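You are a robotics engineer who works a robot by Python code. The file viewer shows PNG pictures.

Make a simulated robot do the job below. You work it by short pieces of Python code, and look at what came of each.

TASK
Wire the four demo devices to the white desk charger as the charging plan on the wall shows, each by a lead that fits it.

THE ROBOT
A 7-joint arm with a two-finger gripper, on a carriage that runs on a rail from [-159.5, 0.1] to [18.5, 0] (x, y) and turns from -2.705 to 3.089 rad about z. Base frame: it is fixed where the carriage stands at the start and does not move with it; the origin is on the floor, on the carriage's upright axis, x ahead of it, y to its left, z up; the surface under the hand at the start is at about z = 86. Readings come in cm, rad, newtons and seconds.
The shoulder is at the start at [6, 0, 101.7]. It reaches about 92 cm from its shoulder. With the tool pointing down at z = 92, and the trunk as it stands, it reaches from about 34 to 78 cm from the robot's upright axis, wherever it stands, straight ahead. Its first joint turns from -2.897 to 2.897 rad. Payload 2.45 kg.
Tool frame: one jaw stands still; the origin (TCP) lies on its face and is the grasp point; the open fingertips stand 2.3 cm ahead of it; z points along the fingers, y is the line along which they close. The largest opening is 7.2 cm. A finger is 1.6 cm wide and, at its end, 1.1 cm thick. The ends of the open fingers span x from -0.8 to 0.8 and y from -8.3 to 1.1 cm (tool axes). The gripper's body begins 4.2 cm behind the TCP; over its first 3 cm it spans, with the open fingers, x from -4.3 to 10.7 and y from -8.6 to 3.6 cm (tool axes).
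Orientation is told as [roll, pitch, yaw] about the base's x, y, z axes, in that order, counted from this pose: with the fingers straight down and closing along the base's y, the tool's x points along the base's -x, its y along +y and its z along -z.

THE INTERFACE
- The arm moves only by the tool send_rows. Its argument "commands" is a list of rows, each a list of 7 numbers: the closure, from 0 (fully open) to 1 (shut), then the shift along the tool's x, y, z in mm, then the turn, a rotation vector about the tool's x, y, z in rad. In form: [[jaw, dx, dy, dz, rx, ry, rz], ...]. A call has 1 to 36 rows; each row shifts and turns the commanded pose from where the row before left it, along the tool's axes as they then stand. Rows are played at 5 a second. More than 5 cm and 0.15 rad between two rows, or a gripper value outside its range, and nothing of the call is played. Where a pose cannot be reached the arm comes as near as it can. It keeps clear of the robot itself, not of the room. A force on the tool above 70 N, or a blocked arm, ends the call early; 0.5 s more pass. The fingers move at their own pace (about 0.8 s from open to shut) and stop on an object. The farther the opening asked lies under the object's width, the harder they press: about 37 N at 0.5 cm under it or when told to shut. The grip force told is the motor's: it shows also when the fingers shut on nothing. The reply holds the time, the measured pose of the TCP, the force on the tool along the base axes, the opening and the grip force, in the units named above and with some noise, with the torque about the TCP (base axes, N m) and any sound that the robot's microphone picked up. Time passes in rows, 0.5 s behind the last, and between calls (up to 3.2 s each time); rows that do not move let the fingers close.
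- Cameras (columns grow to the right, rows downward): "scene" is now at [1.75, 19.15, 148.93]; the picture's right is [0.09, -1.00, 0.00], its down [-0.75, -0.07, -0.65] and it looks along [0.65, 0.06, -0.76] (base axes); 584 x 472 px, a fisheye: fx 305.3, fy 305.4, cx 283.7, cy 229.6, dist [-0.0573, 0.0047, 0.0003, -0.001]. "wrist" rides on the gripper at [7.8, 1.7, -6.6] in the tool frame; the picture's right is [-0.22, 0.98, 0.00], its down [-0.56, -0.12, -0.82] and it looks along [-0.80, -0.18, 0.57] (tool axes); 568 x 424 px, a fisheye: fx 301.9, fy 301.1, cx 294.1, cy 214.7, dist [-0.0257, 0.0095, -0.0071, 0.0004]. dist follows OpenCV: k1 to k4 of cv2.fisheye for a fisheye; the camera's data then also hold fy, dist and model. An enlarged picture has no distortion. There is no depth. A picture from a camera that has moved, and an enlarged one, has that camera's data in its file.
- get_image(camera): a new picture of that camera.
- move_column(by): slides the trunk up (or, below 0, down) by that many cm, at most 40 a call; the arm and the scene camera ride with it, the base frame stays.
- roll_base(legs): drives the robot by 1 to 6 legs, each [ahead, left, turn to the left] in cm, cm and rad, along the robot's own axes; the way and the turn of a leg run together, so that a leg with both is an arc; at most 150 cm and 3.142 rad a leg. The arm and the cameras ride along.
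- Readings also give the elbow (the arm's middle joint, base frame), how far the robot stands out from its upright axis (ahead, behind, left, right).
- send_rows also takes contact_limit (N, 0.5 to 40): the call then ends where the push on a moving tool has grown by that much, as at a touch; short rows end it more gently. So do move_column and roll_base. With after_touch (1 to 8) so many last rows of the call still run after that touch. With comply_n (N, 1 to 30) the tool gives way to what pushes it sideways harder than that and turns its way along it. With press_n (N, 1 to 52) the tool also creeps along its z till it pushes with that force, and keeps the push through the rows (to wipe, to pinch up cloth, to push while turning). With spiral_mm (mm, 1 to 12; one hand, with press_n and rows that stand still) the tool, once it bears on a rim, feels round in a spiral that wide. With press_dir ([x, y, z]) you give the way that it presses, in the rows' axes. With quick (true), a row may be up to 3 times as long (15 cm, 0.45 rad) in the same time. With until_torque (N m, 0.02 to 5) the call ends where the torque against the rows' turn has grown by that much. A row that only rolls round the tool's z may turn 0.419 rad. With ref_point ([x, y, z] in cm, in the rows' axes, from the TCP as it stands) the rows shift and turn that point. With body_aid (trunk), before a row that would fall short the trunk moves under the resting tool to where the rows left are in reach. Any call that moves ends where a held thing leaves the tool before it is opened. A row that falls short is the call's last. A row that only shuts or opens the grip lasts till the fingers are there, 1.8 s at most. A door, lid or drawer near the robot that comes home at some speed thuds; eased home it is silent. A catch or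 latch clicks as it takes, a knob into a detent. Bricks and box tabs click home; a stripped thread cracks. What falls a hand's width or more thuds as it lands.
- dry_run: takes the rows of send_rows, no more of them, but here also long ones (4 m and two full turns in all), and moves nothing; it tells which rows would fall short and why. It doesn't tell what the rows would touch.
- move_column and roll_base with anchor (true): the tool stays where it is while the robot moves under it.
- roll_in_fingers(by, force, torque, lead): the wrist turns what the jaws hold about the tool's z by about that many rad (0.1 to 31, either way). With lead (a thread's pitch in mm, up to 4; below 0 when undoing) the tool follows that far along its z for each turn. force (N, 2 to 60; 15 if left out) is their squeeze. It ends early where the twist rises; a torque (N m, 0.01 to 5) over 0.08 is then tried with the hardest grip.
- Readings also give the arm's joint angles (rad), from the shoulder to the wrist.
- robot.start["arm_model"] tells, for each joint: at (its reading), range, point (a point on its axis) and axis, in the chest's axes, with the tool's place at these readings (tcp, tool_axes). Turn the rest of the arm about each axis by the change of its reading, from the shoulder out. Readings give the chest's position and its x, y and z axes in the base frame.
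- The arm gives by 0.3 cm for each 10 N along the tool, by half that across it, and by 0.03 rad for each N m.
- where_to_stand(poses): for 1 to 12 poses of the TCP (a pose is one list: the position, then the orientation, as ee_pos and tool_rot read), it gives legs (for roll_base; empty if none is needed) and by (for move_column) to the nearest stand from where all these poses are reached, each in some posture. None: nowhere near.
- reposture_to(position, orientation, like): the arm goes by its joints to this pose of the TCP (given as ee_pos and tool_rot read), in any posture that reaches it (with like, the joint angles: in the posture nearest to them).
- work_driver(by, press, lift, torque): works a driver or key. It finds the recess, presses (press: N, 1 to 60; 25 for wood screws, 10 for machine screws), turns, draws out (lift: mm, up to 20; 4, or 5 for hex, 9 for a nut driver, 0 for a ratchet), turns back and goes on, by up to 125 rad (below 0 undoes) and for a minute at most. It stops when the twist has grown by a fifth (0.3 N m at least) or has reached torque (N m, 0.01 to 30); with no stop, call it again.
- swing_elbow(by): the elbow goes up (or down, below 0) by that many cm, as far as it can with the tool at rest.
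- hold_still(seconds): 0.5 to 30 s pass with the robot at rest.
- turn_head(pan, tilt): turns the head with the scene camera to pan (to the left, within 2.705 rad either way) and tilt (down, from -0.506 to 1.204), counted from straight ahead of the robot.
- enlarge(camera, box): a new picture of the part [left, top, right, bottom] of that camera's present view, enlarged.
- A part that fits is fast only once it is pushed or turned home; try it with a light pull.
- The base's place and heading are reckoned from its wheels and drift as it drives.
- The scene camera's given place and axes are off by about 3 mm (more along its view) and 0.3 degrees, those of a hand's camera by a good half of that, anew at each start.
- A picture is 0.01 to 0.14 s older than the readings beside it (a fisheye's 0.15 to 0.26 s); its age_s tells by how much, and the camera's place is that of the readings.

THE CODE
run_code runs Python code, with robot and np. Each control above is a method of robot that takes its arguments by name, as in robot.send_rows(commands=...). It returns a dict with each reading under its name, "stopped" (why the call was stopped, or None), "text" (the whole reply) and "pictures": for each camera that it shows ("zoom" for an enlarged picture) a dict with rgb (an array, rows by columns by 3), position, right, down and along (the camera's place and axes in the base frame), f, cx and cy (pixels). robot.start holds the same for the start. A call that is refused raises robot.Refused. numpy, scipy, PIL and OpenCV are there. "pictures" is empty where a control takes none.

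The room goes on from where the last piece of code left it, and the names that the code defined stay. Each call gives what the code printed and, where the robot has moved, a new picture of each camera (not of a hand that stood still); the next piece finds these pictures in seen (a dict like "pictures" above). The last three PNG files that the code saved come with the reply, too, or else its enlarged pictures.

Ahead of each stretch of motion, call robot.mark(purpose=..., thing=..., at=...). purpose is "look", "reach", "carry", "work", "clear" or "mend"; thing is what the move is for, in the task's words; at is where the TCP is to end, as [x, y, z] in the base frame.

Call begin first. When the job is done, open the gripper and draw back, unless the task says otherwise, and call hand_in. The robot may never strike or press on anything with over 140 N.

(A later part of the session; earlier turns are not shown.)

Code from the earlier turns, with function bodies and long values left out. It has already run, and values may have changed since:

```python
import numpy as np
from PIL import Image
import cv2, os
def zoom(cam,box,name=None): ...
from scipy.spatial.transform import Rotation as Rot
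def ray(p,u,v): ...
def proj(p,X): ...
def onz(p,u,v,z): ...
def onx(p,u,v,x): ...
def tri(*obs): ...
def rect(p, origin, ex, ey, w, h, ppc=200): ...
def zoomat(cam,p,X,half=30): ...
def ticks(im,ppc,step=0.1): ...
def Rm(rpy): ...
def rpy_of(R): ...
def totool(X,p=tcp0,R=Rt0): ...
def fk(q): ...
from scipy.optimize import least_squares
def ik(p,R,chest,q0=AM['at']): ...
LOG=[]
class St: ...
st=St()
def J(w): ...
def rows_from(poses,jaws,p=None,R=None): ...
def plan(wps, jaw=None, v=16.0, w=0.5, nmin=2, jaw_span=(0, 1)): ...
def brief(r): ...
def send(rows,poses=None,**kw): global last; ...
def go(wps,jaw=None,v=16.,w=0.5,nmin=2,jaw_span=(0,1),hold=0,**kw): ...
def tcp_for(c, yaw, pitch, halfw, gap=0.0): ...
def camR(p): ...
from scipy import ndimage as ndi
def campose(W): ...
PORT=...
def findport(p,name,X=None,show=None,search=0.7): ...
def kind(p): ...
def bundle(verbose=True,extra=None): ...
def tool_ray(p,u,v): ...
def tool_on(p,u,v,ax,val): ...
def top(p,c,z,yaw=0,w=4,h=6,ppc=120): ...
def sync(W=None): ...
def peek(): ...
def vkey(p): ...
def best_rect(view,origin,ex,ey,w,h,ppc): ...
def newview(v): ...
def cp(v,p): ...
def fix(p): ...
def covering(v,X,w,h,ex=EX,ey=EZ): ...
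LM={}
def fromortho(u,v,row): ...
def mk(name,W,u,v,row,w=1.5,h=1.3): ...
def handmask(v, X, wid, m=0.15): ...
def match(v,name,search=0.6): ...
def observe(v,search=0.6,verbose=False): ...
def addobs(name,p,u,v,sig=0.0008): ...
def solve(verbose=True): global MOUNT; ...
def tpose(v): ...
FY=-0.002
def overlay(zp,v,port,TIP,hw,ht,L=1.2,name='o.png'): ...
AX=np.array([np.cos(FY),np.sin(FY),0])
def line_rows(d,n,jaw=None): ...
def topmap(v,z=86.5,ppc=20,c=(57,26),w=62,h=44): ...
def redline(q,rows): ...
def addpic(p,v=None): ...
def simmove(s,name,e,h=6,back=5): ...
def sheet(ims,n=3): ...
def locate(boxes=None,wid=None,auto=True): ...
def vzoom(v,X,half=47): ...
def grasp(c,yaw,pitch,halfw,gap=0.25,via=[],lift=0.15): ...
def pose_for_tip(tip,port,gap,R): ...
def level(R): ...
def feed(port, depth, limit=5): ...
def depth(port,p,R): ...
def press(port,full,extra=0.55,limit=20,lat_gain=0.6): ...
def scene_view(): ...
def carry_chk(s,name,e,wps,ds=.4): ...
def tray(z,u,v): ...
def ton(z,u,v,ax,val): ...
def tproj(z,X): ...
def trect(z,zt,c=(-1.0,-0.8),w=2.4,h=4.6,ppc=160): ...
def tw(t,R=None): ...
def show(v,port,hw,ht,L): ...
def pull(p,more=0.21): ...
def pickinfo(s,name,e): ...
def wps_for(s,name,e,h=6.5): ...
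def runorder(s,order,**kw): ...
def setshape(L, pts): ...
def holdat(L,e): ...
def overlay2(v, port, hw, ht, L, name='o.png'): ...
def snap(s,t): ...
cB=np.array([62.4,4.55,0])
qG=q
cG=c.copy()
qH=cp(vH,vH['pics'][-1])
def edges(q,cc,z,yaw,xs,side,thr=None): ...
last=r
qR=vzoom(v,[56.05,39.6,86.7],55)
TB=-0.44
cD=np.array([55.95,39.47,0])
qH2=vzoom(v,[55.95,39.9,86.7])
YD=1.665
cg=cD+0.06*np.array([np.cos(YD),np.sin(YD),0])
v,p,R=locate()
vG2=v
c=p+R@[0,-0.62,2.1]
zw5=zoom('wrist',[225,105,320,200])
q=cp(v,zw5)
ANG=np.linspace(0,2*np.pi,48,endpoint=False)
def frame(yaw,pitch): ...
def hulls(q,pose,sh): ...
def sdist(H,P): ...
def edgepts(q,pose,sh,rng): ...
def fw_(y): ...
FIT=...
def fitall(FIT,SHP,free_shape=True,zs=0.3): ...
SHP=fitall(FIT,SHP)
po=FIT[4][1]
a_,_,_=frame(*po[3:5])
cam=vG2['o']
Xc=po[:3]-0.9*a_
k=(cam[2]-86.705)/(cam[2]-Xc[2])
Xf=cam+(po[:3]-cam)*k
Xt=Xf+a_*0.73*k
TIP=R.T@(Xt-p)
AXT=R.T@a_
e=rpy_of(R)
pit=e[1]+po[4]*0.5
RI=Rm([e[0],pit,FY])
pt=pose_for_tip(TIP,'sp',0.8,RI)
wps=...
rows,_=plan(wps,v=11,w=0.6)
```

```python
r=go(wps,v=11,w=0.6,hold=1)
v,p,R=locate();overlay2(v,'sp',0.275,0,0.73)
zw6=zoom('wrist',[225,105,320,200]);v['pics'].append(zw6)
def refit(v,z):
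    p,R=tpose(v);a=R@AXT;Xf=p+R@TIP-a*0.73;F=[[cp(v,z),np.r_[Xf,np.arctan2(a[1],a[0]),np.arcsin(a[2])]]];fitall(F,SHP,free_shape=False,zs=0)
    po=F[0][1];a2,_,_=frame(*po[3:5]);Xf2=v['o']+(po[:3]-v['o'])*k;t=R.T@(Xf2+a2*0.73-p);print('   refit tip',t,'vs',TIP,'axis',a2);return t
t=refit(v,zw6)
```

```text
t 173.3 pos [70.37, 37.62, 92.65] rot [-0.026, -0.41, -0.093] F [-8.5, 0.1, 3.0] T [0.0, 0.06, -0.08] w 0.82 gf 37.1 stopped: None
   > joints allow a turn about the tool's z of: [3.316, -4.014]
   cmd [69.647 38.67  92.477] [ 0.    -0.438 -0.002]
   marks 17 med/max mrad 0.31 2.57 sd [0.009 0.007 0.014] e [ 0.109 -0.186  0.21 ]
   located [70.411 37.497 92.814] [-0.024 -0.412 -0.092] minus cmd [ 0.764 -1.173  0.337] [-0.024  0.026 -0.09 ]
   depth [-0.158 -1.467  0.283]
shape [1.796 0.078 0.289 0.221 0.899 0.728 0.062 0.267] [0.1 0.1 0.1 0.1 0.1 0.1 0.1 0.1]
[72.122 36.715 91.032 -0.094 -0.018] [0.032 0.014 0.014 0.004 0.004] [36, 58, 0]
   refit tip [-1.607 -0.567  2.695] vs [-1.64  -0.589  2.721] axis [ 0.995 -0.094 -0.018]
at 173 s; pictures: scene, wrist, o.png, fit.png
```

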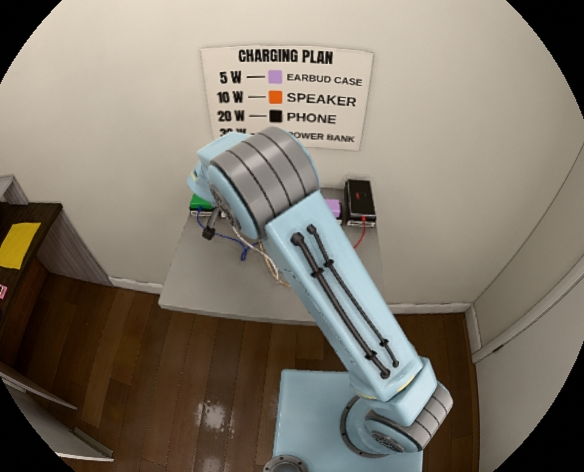

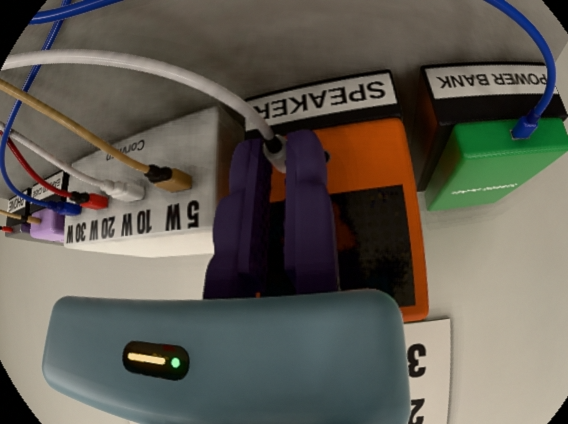

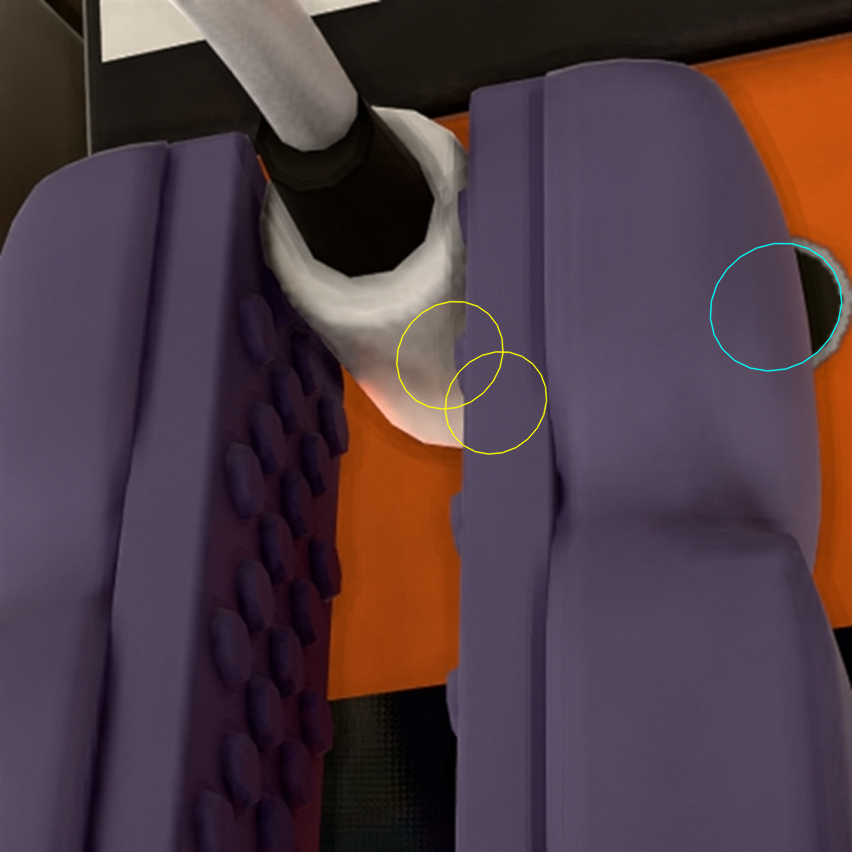

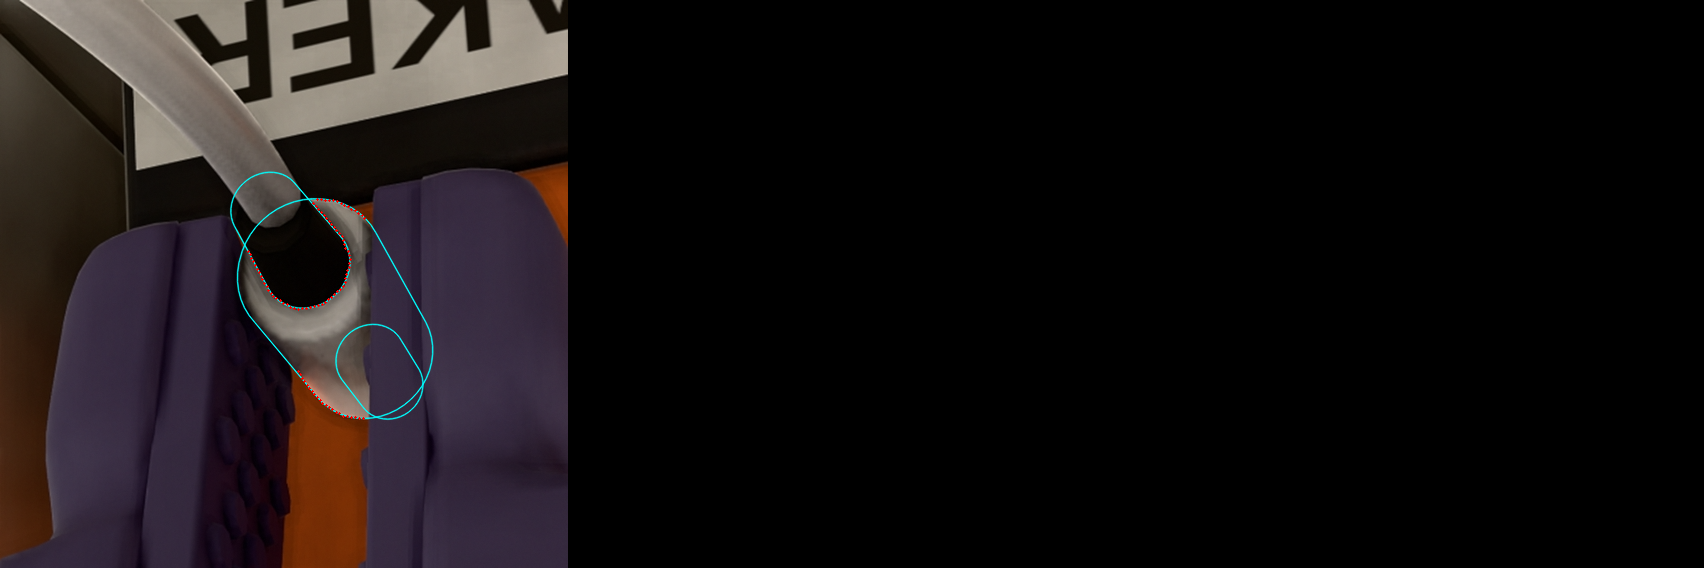

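```python
print(last['text'])
rows=np.array(LOG[-1][0]);print(len(rows),np.linalg.norm(rows[:,1:4],axis=1).round(1),np.linalg.norm(rows[:,4:],axis=1).round(3))
print(LOG[-2][2]['text'])
W=robot.get_image(camera='wrist')['pictures']['wrist'];pc,Rc=campose(W);print(pc,rpy_of(Rc))
```

```text
clock: 173.3
ee_pos: [70.37, 37.62, 92.65]
tool_rot: [-0.026, -0.41, -0.093]
ft_force: [-8.5, 0.1, 3.0]
torque: [0.0, 0.06, -0.08]
gripper_width: 0.82
grip_force: 37.1
joint angles: [-0.895, 0.78, -0.244, 1.541, -0.44, 0.686, 0.864]
elbow: [41.02, 23.67, 128.1]
joints allow a turn about the tool's z of: [3.316, -4.014]
trunk travel left (down, up): [-50.0, 9.0]
robot x, y, heading: [14.8, -0.03, -0.004]
stands out: [57.7, 195.4, 45.5, 21.8]
chest position: [14.82, -0.03, 101.72]
chest axes: [[1.0, -0.0017, 0.0007], [0.0017, 1.0, 0.0], [-0.0007, 0.0, 1.0]]
head pan, tilt: [0.089, 0.857]
24 [ 2.1  6.1  9.4 11.5 11.9 13.3 14.2 12.6  7.9  6.6  8.1  9.4 10.5 11.2
 11.6 13.  17.3 17.6 14.7 11.3  8.8  5.6  2.   0. ] [0.003 0.009 0.017 0.029 0.043 0.071 0.102 0.123 0.124 0.119 0.122 0.123
 0.122 0.119 0.115 0.116 0.117 0.092 0.055 0.026 0.014 0.006 0.001 0.   ]
clock: 168.4
ee_pos: [55.29, 38.64, 88.49]
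tool_rot: [0.0, -0.445, 1.667]
ft_force: [0.5, 0.1, 0.5]
torque: [0.0, -0.04, 0.0]
gripper_width: 0.82
grip_force: 37.1
joint angles: [-0.199, 0.796, 0.731, 1.979, -0.593, 0.321, -0.579]
elbow: [50.75, 8.6, 128.08]
joints allow a turn about the tool's z of: [5.061, -2.618]
a touch in row 8; it went on from row 13
trunk travel left (down, up): [-50.0, 9.0]
robot x, y, heading: [14.81, -0.03, -0.004]
stands out: [48.7, 195.5, 40.7, 21.9]
chest position: [14.86, 0.08, 101.73]
chest axes: [[1.0, -0.0019, 0.0], [0.0019, 1.0, 0.0], [0.0, 0.0, 1.0]]
head pan, tilt: [0.089, 0.857]
[70.267 37.686 92.565] [-0.024 -0.408 -0.092]
at 173 s; pictures: none, as the robot has not moved
```

```python
import inspect
print(st.p, rpy_of(st.R), st.jaw)
v,p,R=locate()
print(p, rpy_of(R), depth('sp',p,R))
```

```text
[69.647 38.67  92.477] [ 0.    -0.438 -0.002] 1.0
   marks 17 med/max mrad 0.3 2.62 sd [0.009 0.007 0.014] e [ 0.109 -0.186  0.21 ]
   located [70.411 37.497 92.814] [-0.024 -0.412 -0.092] minus cmd [ 0.764 -1.173  0.337] [-0.024  0.026 -0.09 ]
[70.411 37.497 92.814] [-0.024 -0.412 -0.092] [-0.158 -1.467  0.283]
at 173 s; pictures: 575_zoom.png, 576_zoom.png, 577_zoom.png
```

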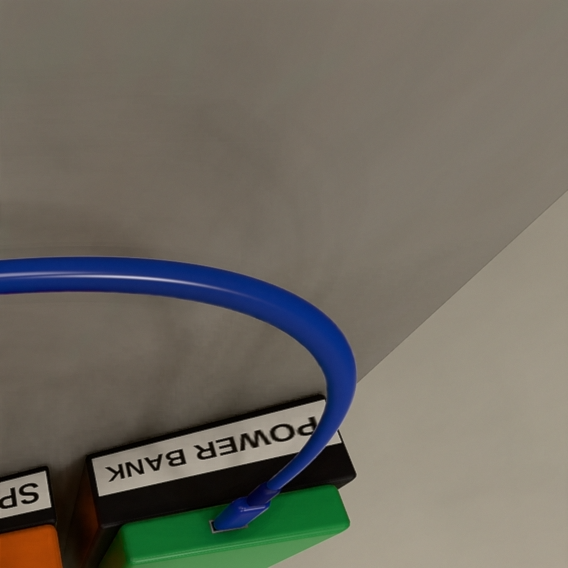

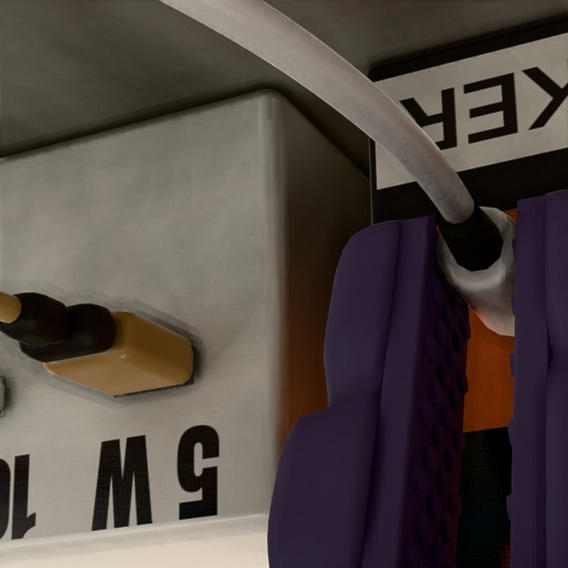

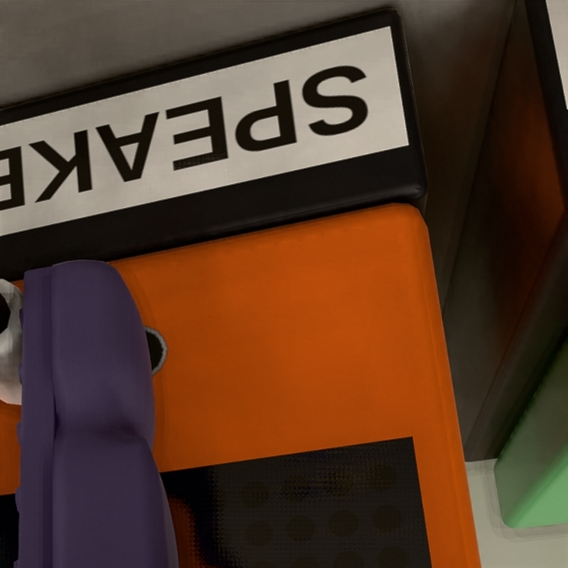

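```python
for rows,kw,r in LOG[-3:]:
    print(len(rows),kw); print(r['text']); print('---')
print(np.round(np.array(LOG[-1][0]),3))
S=robot.get_image(camera='scene')['pictures']['scene']
W=robot.get_image(camera='wrist')['pictures']['wrist']
from PIL import Image
Image.fromarray(S['rgb']).resize((1168,944),Image.LANCZOS).save('s.png')
Image.fromarray(W['rgb']).resize((1136,848),Image.LANCZOS).save('w.png')
print(robot.dry_run(commands=[[1,0,0,0,0,0,0]])['text'])
```

```text
8 {}
clock: 165.3
ee_pos: [55.27, 38.47, 90.59]
tool_rot: [-0.01, -0.445, 1.675]
ft_force: [-0.8, -0.4, -0.3]
torque: [0.0, -0.01, 0.01]
gripper_width: 2.21
grip_force: 0.0
joint angles: [-0.169, 0.759, 0.771, 1.981, -0.586, 0.365, -0.599]
elbow: [50.05, 7.78, 128.9]
joints allow a turn about the tool's z of: [5.236, -2.793]
trunk travel left (down, up): [-50.0, 9.0]
robot x, y, heading: [14.81, -0.03, -0.004]
stands out: [48.6, 195.5, 40.6, 21.8]
chest position: [14.85, 0.08, 101.73]
chest axes: [[1.0, -0.0019, 0.0001], [0.0019, 1.0, -0.0001], [-0.0001, 0.0001, 1.0]]
head pan, tilt: [0.089, 0.857]
---
14 {'contact_limit': 2.5, 'after_touch': 2}
clock: 168.4
ee_pos: [55.29, 38.64, 88.49]
tool_rot: [0.0, -0.445, 1.667]
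ft_force: [0.5, 0.1, 0.5]
torque: [0.0, -0.04, 0.0]
gripper_width: 0.82
grip_force: 37.1
joint angles: [-0.199, 0.796, 0.731, 1.979, -0.593, 0.321, -0.579]
elbow: [50.75, 8.6, 128.08]
joints allow a turn about the tool's z of: [5.061, -2.618]
a touch in row 8; it went on from row 13
trunk travel left (down, up): [-50.0, 9.0]
robot x, y, heading: [14.81, -0.03, -0.004]
stands out: [48.7, 195.5, 40.7, 21.9]
chest position: [14.86, 0.08, 101.73]
chest axes: [[1.0, -0.0019, 0.0], [0.0019, 1.0, 0.0], [0.0, 0.0, 1.0]]
head pan, tilt: [0.089, 0.857]
---
24 {}
clock: 173.3
ee_pos: [70.37, 37.62, 92.65]
tool_rot: [-0.026, -0.41, -0.093]
ft_force: [-8.5, 0.1, 3.0]
torque: [0.0, 0.06, -0.08]
gripper_width: 0.82
grip_force: 37.1
joint angles: [-0.895, 0.78, -0.244, 1.541, -0.44, 0.686, 0.864]
elbow: [41.02, 23.67, 128.1]
joints allow a turn about the tool's z of: [3.316, -4.014]
trunk travel left (down, up): [-50.0, 9.0]
robot x, y, heading: [14.8, -0.03, -0.004]
stands out: [57.7, 195.4, 45.5, 21.8]
chest position: [14.82, -0.03, 101.72]
chest axes: [[1.0, -0.0017, 0.0007], [0.0017, 1.0, 0.0], [-0.0007, 0.0, 1.0]]
head pan, tilt: [0.089, 0.857]
---
[[  1.     -0.904  -0.034  -1.938   0.001   0.      0.002]
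 [  1.     -2.578  -0.155  -5.529   0.004   0.001   0.008]
 [  1.     -3.964  -0.4    -8.514   0.007   0.002   0.015]
 [  1.     -4.854  -0.757 -10.447   0.012   0.002   0.026]
 [  1.     -5.018  -1.152 -10.751   0.018   0.001   0.039]
 [  1.     -5.988  -1.992 -11.727   0.03    0.      0.064]
 [  1.     -6.885  -3.025 -12.07    0.043   0.      0.093]
 [  1.     -6.537  -3.928  -9.981   0.052  -0.      0.111]
 [  1.     -4.348  -4.668  -4.741   0.053   0.      0.112]
 [  1.     -3.189  -5.696  -0.756   0.051  -0.      0.108]
 [  1.     -4.407  -6.748   0.166   0.052  -0.      0.11 ]
 [  1.     -5.758  -7.328   1.198   0.052  -0.      0.111]
 [  1.     -7.089  -7.372   2.244   0.052  -0.      0.11 ]
 [  1.     -8.233  -6.898   3.2     0.051   0.      0.108]
 [  1.     -9.046  -5.995   3.975   0.049  -0.      0.104]
 [  1.     -9.186  -5.503   7.371   0.049  -0.      0.105]
 [  1.     -8.525  -5.113  14.114   0.05   -0.      0.106]
 [  1.     -7.451  -3.237  15.625   0.039  -0.      0.084]
 [  1.     -5.893  -1.385  13.404   0.023   0.      0.05 ]
 [  1.     -4.034  -0.32   10.51    0.011  -0.      0.024]
 [  1.     -2.441   0.03    8.472   0.006  -0.      0.013]
 [  1.     -1.374   0.108   5.464   0.002  -0.      0.005]
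 [  1.     -0.459   0.05    1.906   0.001  -0.      0.001]
 [  1.      0.      0.      0.      0.      0.      0.   ]]
every row is in reach
at 173 s; pictures: scene, wrist, s.png, w.png
```

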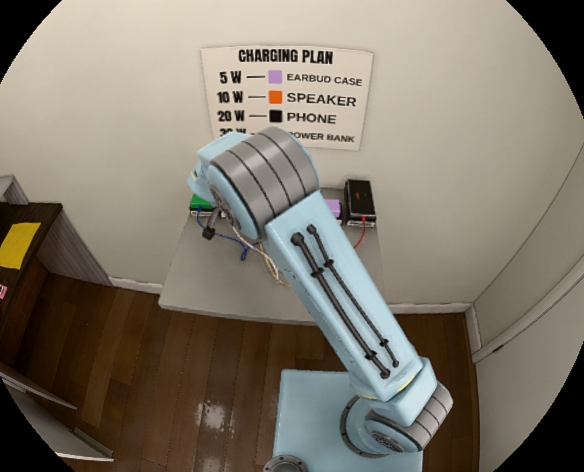

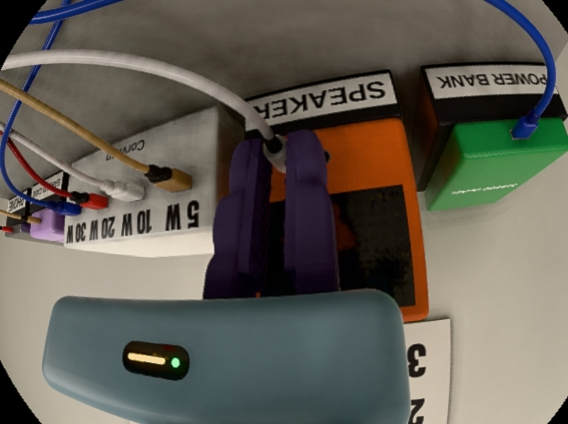

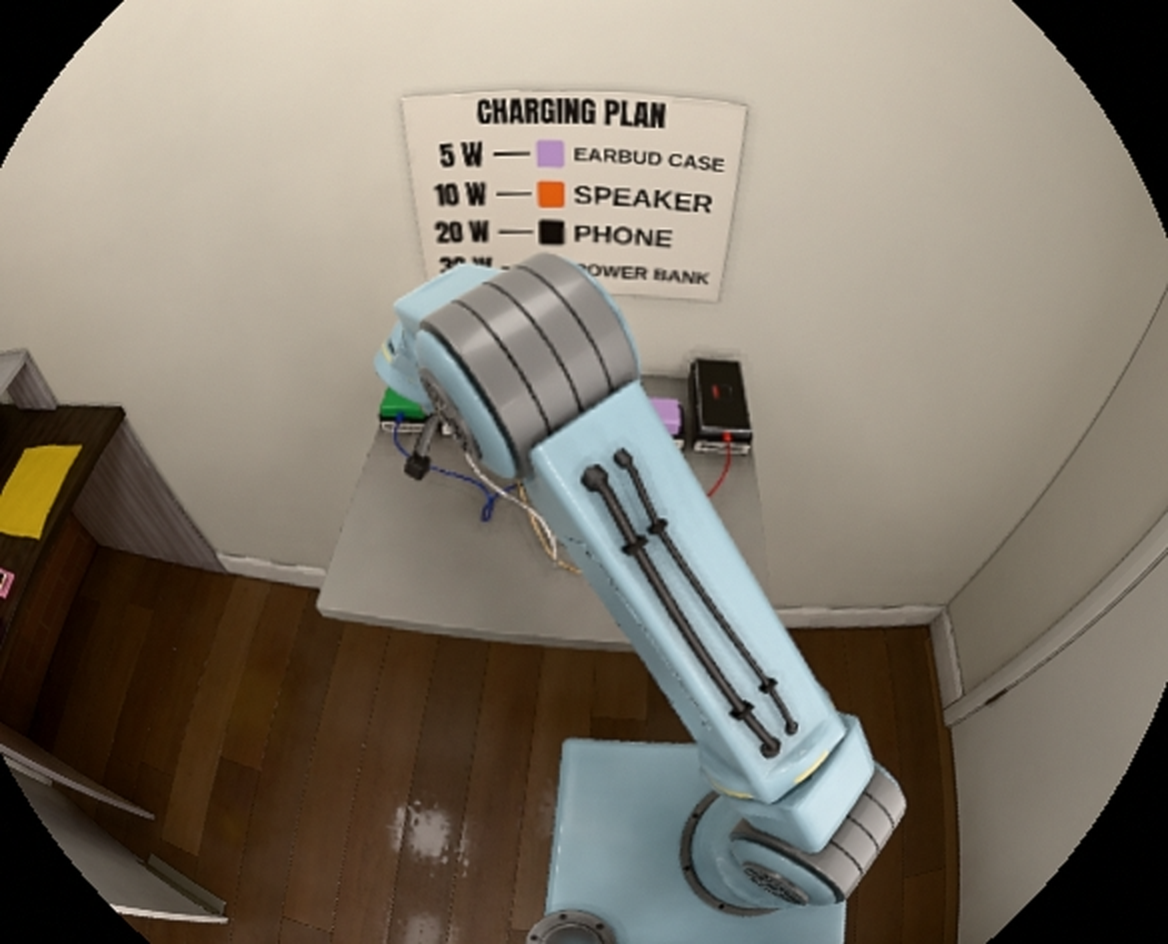

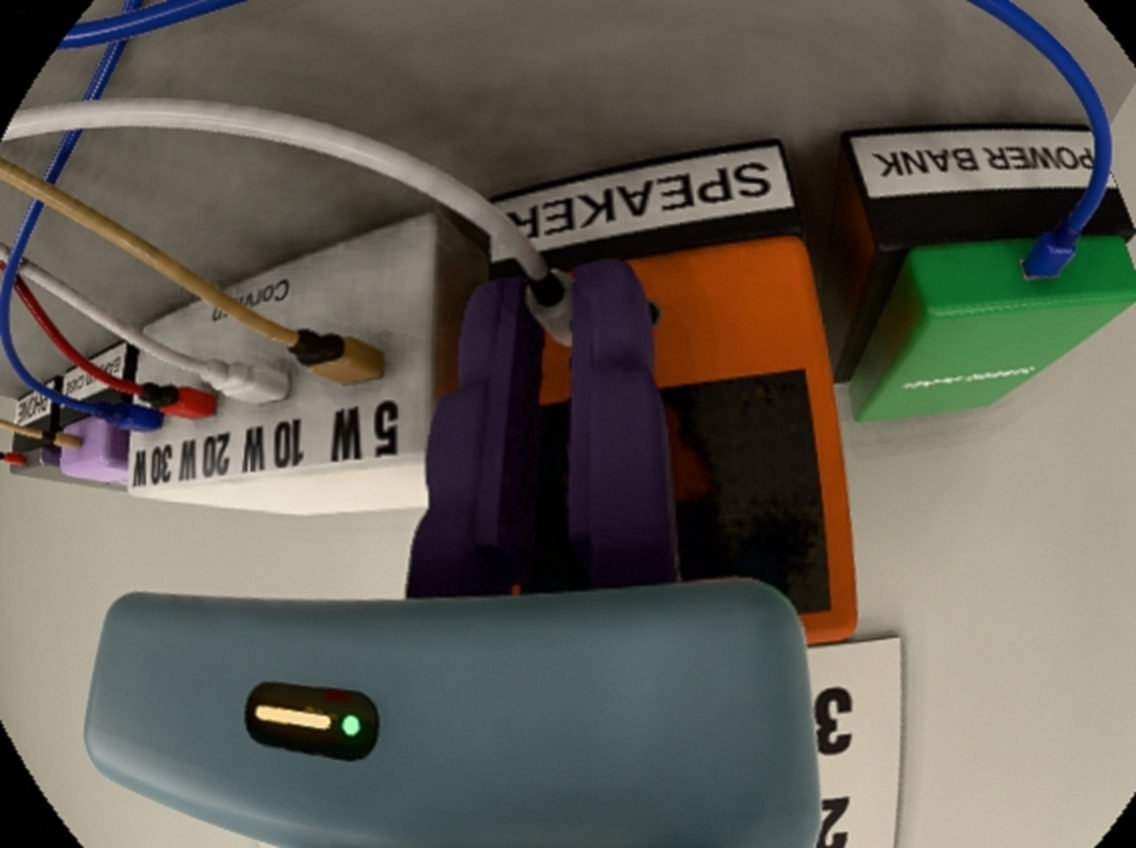

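```python
def integ(p,R,rows):
    p=np.array(p,float);R=np.array(R)
    for row in rows:
        p=p+R@np.array(row[1:4])/10; R=R@Rot.from_rotvec(row[4:]).as_matrix()
    return p,R
r0=LOG[-2][2]
p1,R1=integ(r0['ee_pos'],Rm(r0['tool_rot']),LOG[-1][0]);print(p1,rpy_of(R1))
# back-integrate from st
def unint(p,R,rows):
    for row in rows[::-1]:
        R=R@Rot.from_rotvec(row[4:]).as_matrix().T; p=p-R@np.array(row[1:4])/10
    return p,R
p0,R0=unint(st.p,st.R,LOG[-1][0]);print('assumed start',p0,rpy_of(R0))
p0,R0=unint(p,R,LOG[-1][0]);print('start that gives the present pose',p0,rpy_of(R0))
print(np.round(np.array(LOG[-2][0]),3))
print(np.round(np.array(LOG[-3][0]),3))
for rows,kw,r in LOG[-7:]:
    print(len(rows),kw,r['ee_pos'],r['tool_rot'],r['stopped'], r.get('elbow'))
print(robot.start['arm_model'])
```

```text
[69.717 38.751 92.491] [ 0.002 -0.438 -0.002]
assumed start [55.22  38.563 88.476] [ 0.474 -0.358 -0.188]
start that gives the present pose [55.939 38.755 89.191] [ 0.426 -0.364 -0.171]
[[ 0.694  1.127 -0.186  2.771 -0.001  0.001  0.001]
 [ 0.694  2.476 -0.418  6.098 -0.002  0.001  0.003]
 [ 0.694  2.467 -0.434  6.101 -0.002  0.001  0.003]
 [ 0.694  1.117 -0.205  2.774 -0.001  0.001  0.001]
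 [ 0.694  0.341 -0.     0.724  0.     0.     0.   ]
 [ 0.694  0.341 -0.     0.724  0.     0.     0.   ]
 [ 0.694  0.341 -0.     0.724  0.     0.     0.   ]
 [ 0.694  0.341 -0.     0.724  0.     0.     0.   ]
 [ 0.694  0.341 -0.     0.724  0.     0.     0.   ]
 [ 0.694  0.341 -0.     0.724  0.     0.     0.   ]
 [ 0.694  0.341 -0.     0.724  0.     0.     0.   ]
 [ 0.694  0.341 -0.     0.724  0.     0.     0.   ]
 [ 0.819 -0.064 -1.    -0.136  0.     0.     0.   ]
 [ 1.     0.     0.     0.     0.     0.     0.   ]]
[[ 0.812 -2.332  0.109 -3.52  -0.001 -0.001 -0.002]
 [ 0.812 -4.677 -0.022 -8.515 -0.006 -0.002 -0.015]
 [ 0.807 -0.941 -0.592 -3.951 -0.015 -0.003 -0.034]
 [ 0.779  6.449 -2.149 -4.409 -0.031 -0.004 -0.068]
 [ 0.751 11.685 -2.33  -6.14  -0.041 -0.004 -0.09 ]
 [ 0.723 11.433 -0.899 -5.548 -0.037 -0.003 -0.08 ]
 [ 0.694  4.965  0.105 -2.348 -0.016 -0.001 -0.034]
 [ 0.694  0.     0.     0.     0.     0.     0.   ]]
2 {} [69.51, 38.9, 92.53] [-0.004, -0.206, 0.005] None [44.19, 21.5, 127.27]
19 {} [54.99, 42.47, 89.34] [0.003, -0.42, 1.307] None [45.16, 15.48, 130.23]
15 {'contact_limit': 2.5, 'after_touch': 1} [55.11, 42.43, 88.47] [0.002, -0.421, 1.306] None [45.31, 15.95, 130.14]
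2 {} [55.11, 42.43, 88.47] [0.002, -0.421, 1.306] None [45.31, 15.95, 130.14]
8 {} [55.27, 38.47, 90.59] [-0.01, -0.445, 1.675] None [50.05, 7.78, 128.9]
14 {'contact_limit': 2.5, 'after_touch': 2} [55.29, 38.64, 88.49] [0.0, -0.445, 1.667] None [50.75, 8.6, 128.08]
24 {} [70.37, 37.62, 92.65] [-0.026, -0.41, -0.093] None [41.02, 23.67, 128.1]
{'at': [-0.20071, 0.23771, 0.27, 1.54985, -0.55152, 1.62874, -0.01065], 'range': [[-2.86234, 2.86234], [-1.46608, 2.05949], [-2.56563, 2.56563], [0.03491, 2.56563], [-2.86234, 2.86234], [-2.86234, 2.86234], [-3.00197, 3.00197]], 'point': [[6.0, 0.0, -16.84], [6.0, 0.0, 0.0], [8.81, 0.57, 11.83], [18.67, 3.62, 38.58], [28.5, 8.42, 40.17], [47.66, 18.32, 35.62], [47.66, 18.32, 28.62]], 'axis': [[0.0, 0.0, -1.0], [-0.1994, 0.9799, 0.0], [0.2307, 0.047, 0.9719], [-0.4462, 0.8927, 0.0628], [0.8693, 0.449, -0.2065], [0.0093, 0.866, -0.5], [0.0002, 0.0002, -1.0]], 'slides': [False, False, False, False, False, False, False], 'tcp': [47.67, 18.32, 17.46], 'tool_axes': [[-1.0, -0.0001, -0.0002], [-0.0001, 1.0, 0.0002], [0.0002, 0.0002, -1.0]]}
at 173 s; pictures: none, as the robot has not moved
```

```python
for rows in ([[1,0,0,600,0,0,0]],[[1,0,600,0,0,0,0]],[[1,-300,0,0,0,0,0]]):
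    r=robot.dry_run(commands=rows);print(r['text']);print({k:v for k,v in r.items() if k not in('text','pictures')})
for rows,kw,r in LOG[-12:]:
    print(len(rows),kw,r['clock'])
```

```text
would fall short: row 1 (row 1: the arm is stretched; short by 26.6 cm and 0.0 rad; no clear posture reaches the last pose from here; with body_aid the robot looks for a place from which the rows are in reach)
{'stopped': None, 'would fall short': 'row 1 (row 1: the arm is stretched; short by 26.6 cm and 0.0 rad; no clear posture reaches the last pose from here; with body_aid the robot looks for a place from which the rows are in reach)'}
would fall short: row 1 (row 1: the arm is stretched; short by 46.4 cm and 0.0 rad; no clear posture reaches the last pose from here; with body_aid the robot looks for a place from which the rows are in reach)
{'stopped': None, 'would fall short': 'row 1 (row 1: the arm is stretched; short by 46.4 cm and 0.0 rad; no clear posture reaches the last pose from here; with body_aid the robot looks for a place from which the rows are in reach)'}
would fall short: row 1 (row 1: the arm is stretched; short by 11.0 cm and 0.0 rad; no clear posture reaches the last pose from here; with body_aid the robot looks for a place from which the rows are in reach)
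{'stopped': None, 'would fall short': 'row 1 (row 1: the arm is stretched; short by 11.0 cm and 0.0 rad; no clear posture reaches the last pose from here; with body_aid the robot looks for a place from which the rows are in reach)'}
2 {} 137.6
20 {} 141.9
20 {'contact_limit': 2.5, 'after_touch': 2} 146.6
28 {} 152.3
4 {} 153.2
2 {} 153.9
19 {} 158.0
15 {'contact_limit': 2.5, 'after_touch': 1} 161.1
2 {} 161.9
8 {} 165.3
14 {'contact_limit': 2.5, 'after_touch': 2} 168.4
24 {} 173.3
at 173 s; pictures: scene, wrist
```

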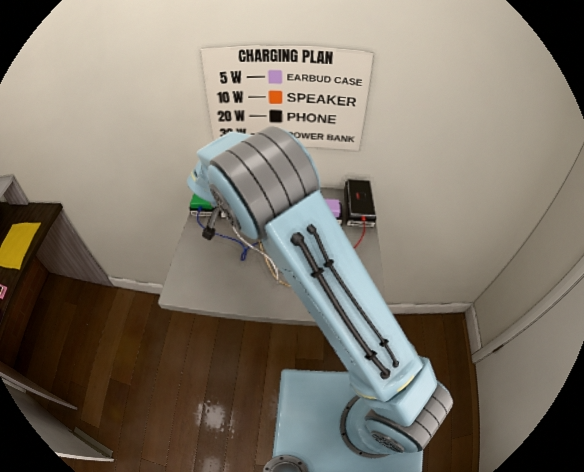

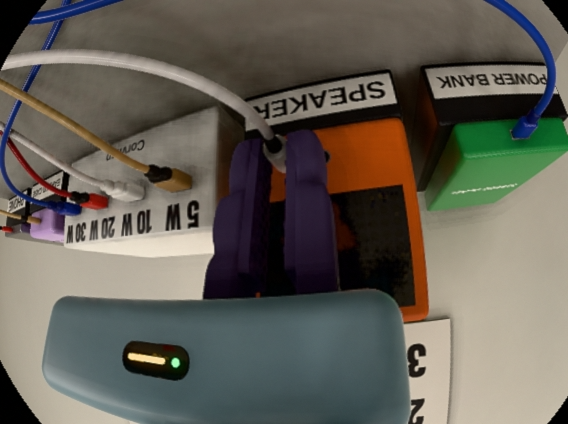

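```python
robot.mark(purpose='mend',thing="white lead's barrel plug, off the speaker's front",at=[float(x) for x in st.p-AX*0.6])
r=send(line_rows(-AX*0.6,2)+[[1,0,0,0,0,0,0]]*2)
print(r['text'])
v,p,R=locate();print(depth('sp',p,R))
```

```text
t 174.2 pos [70.28, 37.5, 92.71] rot [-0.024, -0.413, -0.092] F [-0.7, 0.4, -0.1] T [0.02, 0.03, -0.01] w 0.82 gf 36.8 stopped: None
   > mean force: [-0.17, -0.13, -0.16]
   > joints allow a turn about the tool's z of: [3.316, -4.014]
   cmd [69.047 38.672 92.477] [ 0.446 -0.389 -1.747]
clock: 174.2
ee_pos: [70.28, 37.5, 92.71]
tool_rot: [-0.024, -0.413, -0.092]
ft_force: [-0.7, 0.4, -0.1]
mean force: [-0.17, -0.13, -0.16]
torque: [0.02, 0.03, -0.01]
gripper_width: 0.82
grip_force: 36.8
joint angles: [-0.904, 0.775, -0.25, 1.555, -0.44, 0.674, 0.874]
elbow: [40.77, 23.77, 128.17]
joints allow a turn about the tool's z of: [3.316, -4.014]
trunk travel left (down, up): [-50.0, 9.0]
robot x, y, heading: [14.82, -0.03, -0.004]
stands out: [57.4, 195.5, 45.4, 21.8]
chest position: [14.85, -0.02, 101.71]
chest axes: [[1.0, -0.002, 0.0], [0.002, 1.0, 0.0], [0.0, 0.0, 1.0]]
head pan, tilt: [0.089, 0.857]
   marks 18 med/max mrad 0.41 3.31 sd [0.008 0.006 0.015] e [-0.051 -0.188  0.069]
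   located [70.202 37.411 92.64 ] [ 0.423 -0.415 -1.838] minus cmd [ 1.156 -1.261  0.163] [-0.023 -0.026 -0.091]
[-0.366 -1.554  0.11 ]
at 174 s; pictures: scene, wrist, 590_zoom.png, 591_zoom.png, 592_zoom.png
```

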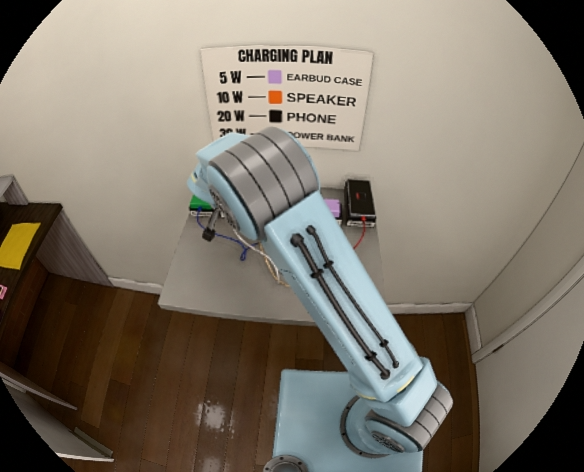

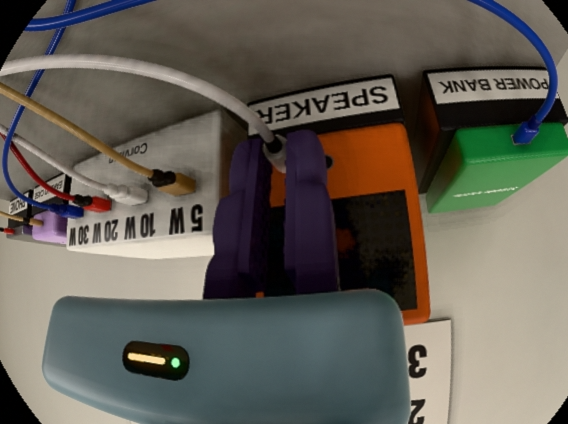

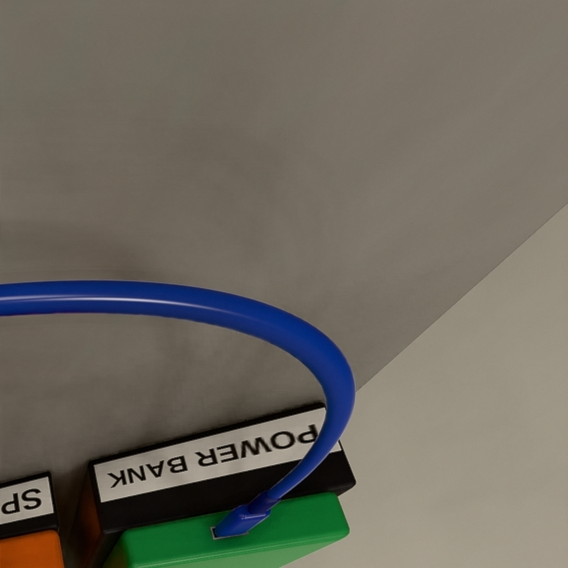

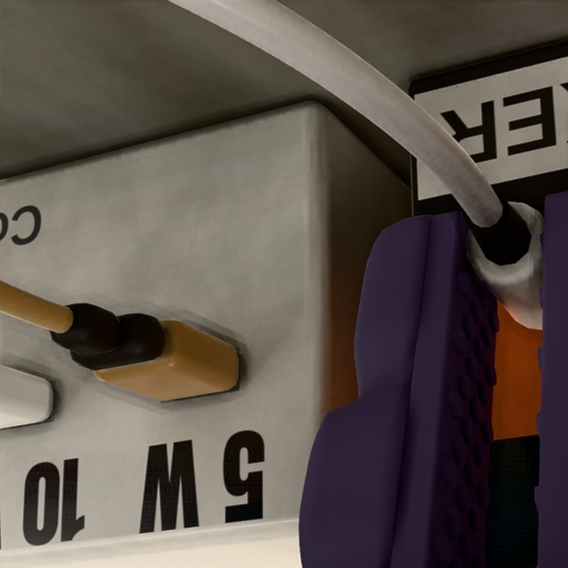

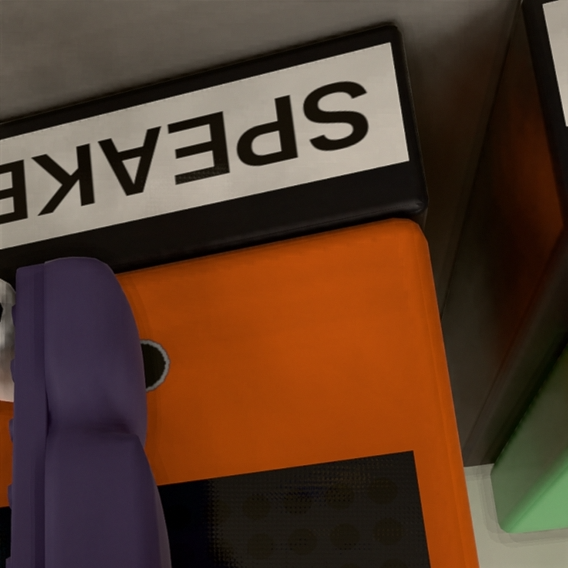

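```python
import types,dis
names={'R0','p0','p1','R1','r0','S','W','r','rows','kw','f'}
for k,fn in list(globals().items()):
    if isinstance(fn,types.FunctionType) and fn.__globals__ is globals():
        def gl(code):
            s={i.argval for i in dis.get_instructions(code) if i.opname=='LOAD_GLOBAL'}
            for c in code.co_consts:
                if isinstance(c,types.CodeType): s|=gl(c)
            return s
        u=gl(fn.__code__)&names
        if u: print(k,u)
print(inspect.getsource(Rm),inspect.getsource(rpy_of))
R0=np.diag([-1.,1,-1])
print(rpy_of(RI),rpy_of(st.R))
v,p,R=locate();print(depth('sp',p,R))
```

```text
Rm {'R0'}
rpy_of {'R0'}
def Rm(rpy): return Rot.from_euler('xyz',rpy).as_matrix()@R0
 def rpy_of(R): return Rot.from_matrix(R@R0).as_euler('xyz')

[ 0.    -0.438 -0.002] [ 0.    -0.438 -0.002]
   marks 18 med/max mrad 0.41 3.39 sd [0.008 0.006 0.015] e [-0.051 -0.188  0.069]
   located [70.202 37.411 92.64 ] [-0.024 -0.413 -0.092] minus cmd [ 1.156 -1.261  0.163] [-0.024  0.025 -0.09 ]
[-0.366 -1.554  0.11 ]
at 174 s; pictures: 597_zoom.png, 598_zoom.png, 599_zoom.png
```

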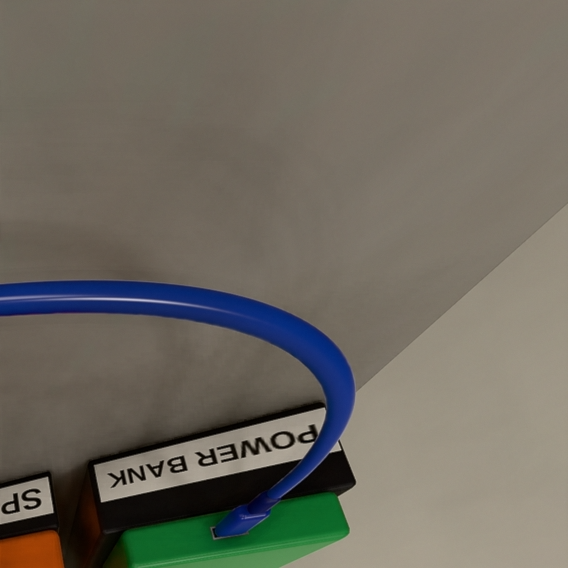

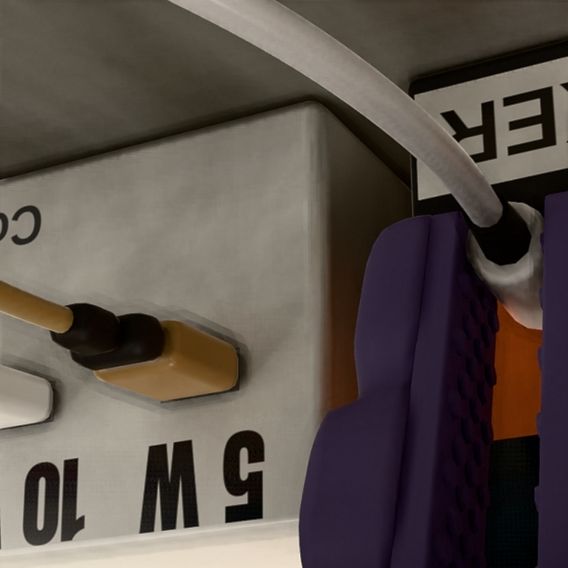

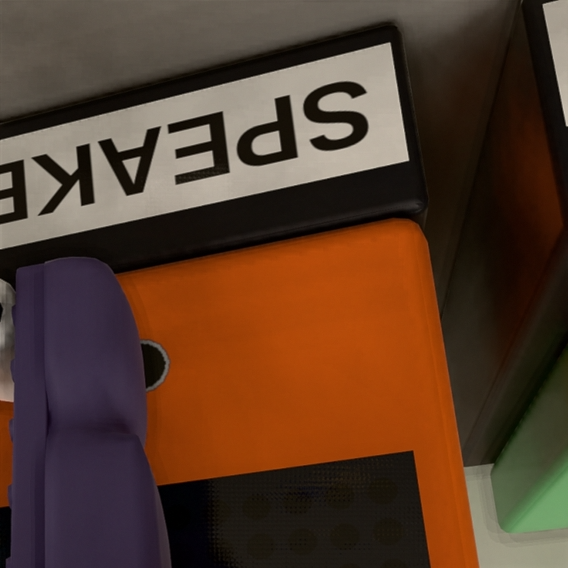

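```python
st.p,st.R=p.copy(),R.copy()
pt=pose_for_tip(TIP,'sp',0.6,RI);print(pt)
rows,poses=plan([(pt,RI)],v=4,w=0.25,nmin=4)
print(len(rows),robot.dry_run(commands=rows)['text'])
for a,b in poses: print(depth('sp',a,b))
robot.mark(purpose='carry',thing="white lead's barrel plug, to the speaker's socket",at=[float(x) for x in pt])
r=go([(pt,RI)],v=4,w=0.25,nmin=4,hold=1)
v,p,R=locate();print(depth('sp',p,R))
overlay2(v,'sp',0.275,0,0.73)
```

```text
[69.847 38.67  92.477]
4 every row is in reach
[-0.4   -1.312  0.093]
[-0.479 -0.779  0.055]
[-0.561 -0.243  0.017]
[-0.6    0.001  0.   ]
t 175.4 pos [69.8, 38.98, 92.42] rot [-0.003, -0.435, 0.006] F [-1.1, 0.2, 0.0] T [0.0, 0.03, 0.0] w 0.82 gf 37.0 stopped: None
   > joints allow a turn about the tool's z of: [3.316, -4.014]
   cmd [69.847 38.67  92.477] [ 0.    -0.438 -0.002]
   marks 14 med/max mrad 0.24 2.44 sd [0.009 0.011 0.016] e [ 0.1   -0.163  0.05 ]
   located [69.809 38.746 92.365] [-0.003 -0.435  0.003] minus cmd [-0.038  0.076 -0.112] [-0.003  0.003  0.005]
[-0.641  0.08  -0.118]
   depth [-0.641  0.08  -0.118]
at 175 s; pictures: scene, wrist, o.png
```

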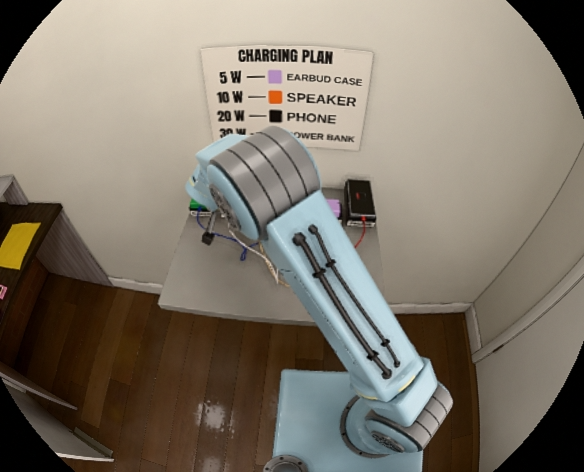

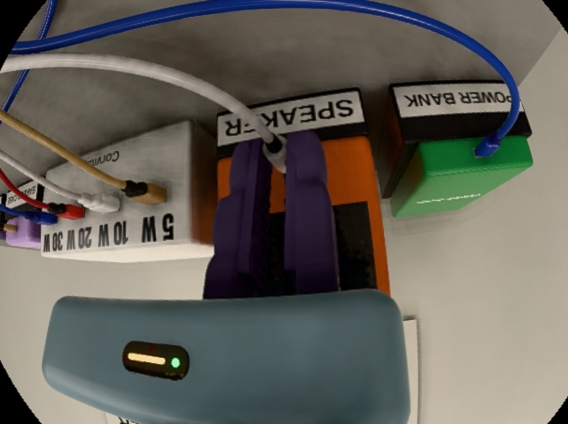

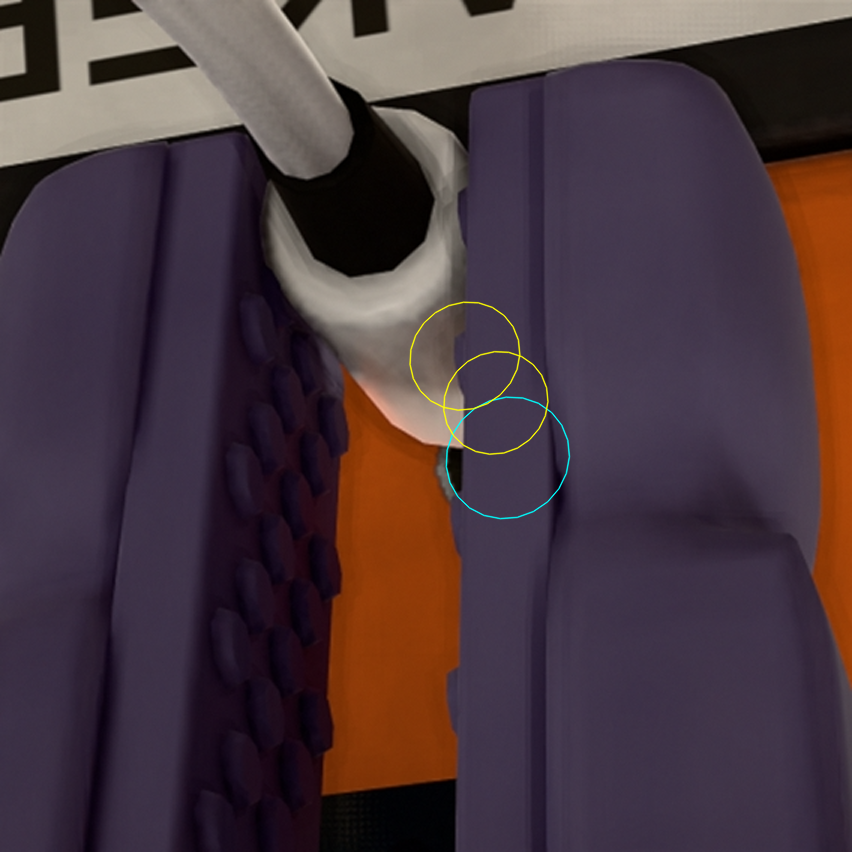

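```python
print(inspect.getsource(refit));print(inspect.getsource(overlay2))
z=zoom('wrist',[225,105,320,200])
print(refit(v,z))
print(TIP,AXT,LM['sp'],PORT.get('sp') if isinstance(PORT,dict) else PORT)
```

```text
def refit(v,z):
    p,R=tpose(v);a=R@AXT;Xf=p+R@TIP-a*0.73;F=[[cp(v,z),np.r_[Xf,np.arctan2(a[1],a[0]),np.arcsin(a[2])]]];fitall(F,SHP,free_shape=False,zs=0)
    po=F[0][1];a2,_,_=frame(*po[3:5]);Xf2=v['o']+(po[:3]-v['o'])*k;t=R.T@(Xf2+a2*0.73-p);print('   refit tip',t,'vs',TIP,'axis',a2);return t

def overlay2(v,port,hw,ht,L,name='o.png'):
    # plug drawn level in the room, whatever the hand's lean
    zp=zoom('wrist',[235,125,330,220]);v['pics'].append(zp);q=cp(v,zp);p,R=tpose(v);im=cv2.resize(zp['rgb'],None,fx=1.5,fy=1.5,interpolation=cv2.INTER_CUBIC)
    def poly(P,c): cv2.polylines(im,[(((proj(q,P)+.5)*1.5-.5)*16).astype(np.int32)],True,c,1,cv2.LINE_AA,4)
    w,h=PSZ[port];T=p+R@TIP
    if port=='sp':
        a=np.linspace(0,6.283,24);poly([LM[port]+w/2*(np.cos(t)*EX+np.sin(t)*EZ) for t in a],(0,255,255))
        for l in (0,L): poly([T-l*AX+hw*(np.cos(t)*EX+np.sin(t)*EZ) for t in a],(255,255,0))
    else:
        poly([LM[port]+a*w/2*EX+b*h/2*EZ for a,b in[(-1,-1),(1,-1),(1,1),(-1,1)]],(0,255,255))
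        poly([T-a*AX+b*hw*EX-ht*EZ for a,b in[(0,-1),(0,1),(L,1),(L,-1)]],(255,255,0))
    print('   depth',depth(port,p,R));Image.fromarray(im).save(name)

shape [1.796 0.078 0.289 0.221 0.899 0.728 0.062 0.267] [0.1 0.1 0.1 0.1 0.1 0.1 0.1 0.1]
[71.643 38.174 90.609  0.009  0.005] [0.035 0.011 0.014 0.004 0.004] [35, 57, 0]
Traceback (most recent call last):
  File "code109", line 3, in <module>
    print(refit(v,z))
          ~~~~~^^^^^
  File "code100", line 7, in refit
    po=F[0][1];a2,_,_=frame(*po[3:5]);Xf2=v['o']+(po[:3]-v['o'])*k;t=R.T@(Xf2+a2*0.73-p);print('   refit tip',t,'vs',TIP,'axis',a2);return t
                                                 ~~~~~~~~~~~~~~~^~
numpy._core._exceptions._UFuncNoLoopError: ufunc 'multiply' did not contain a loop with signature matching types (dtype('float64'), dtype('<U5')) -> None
at 175 s; pictures: fit.png
```

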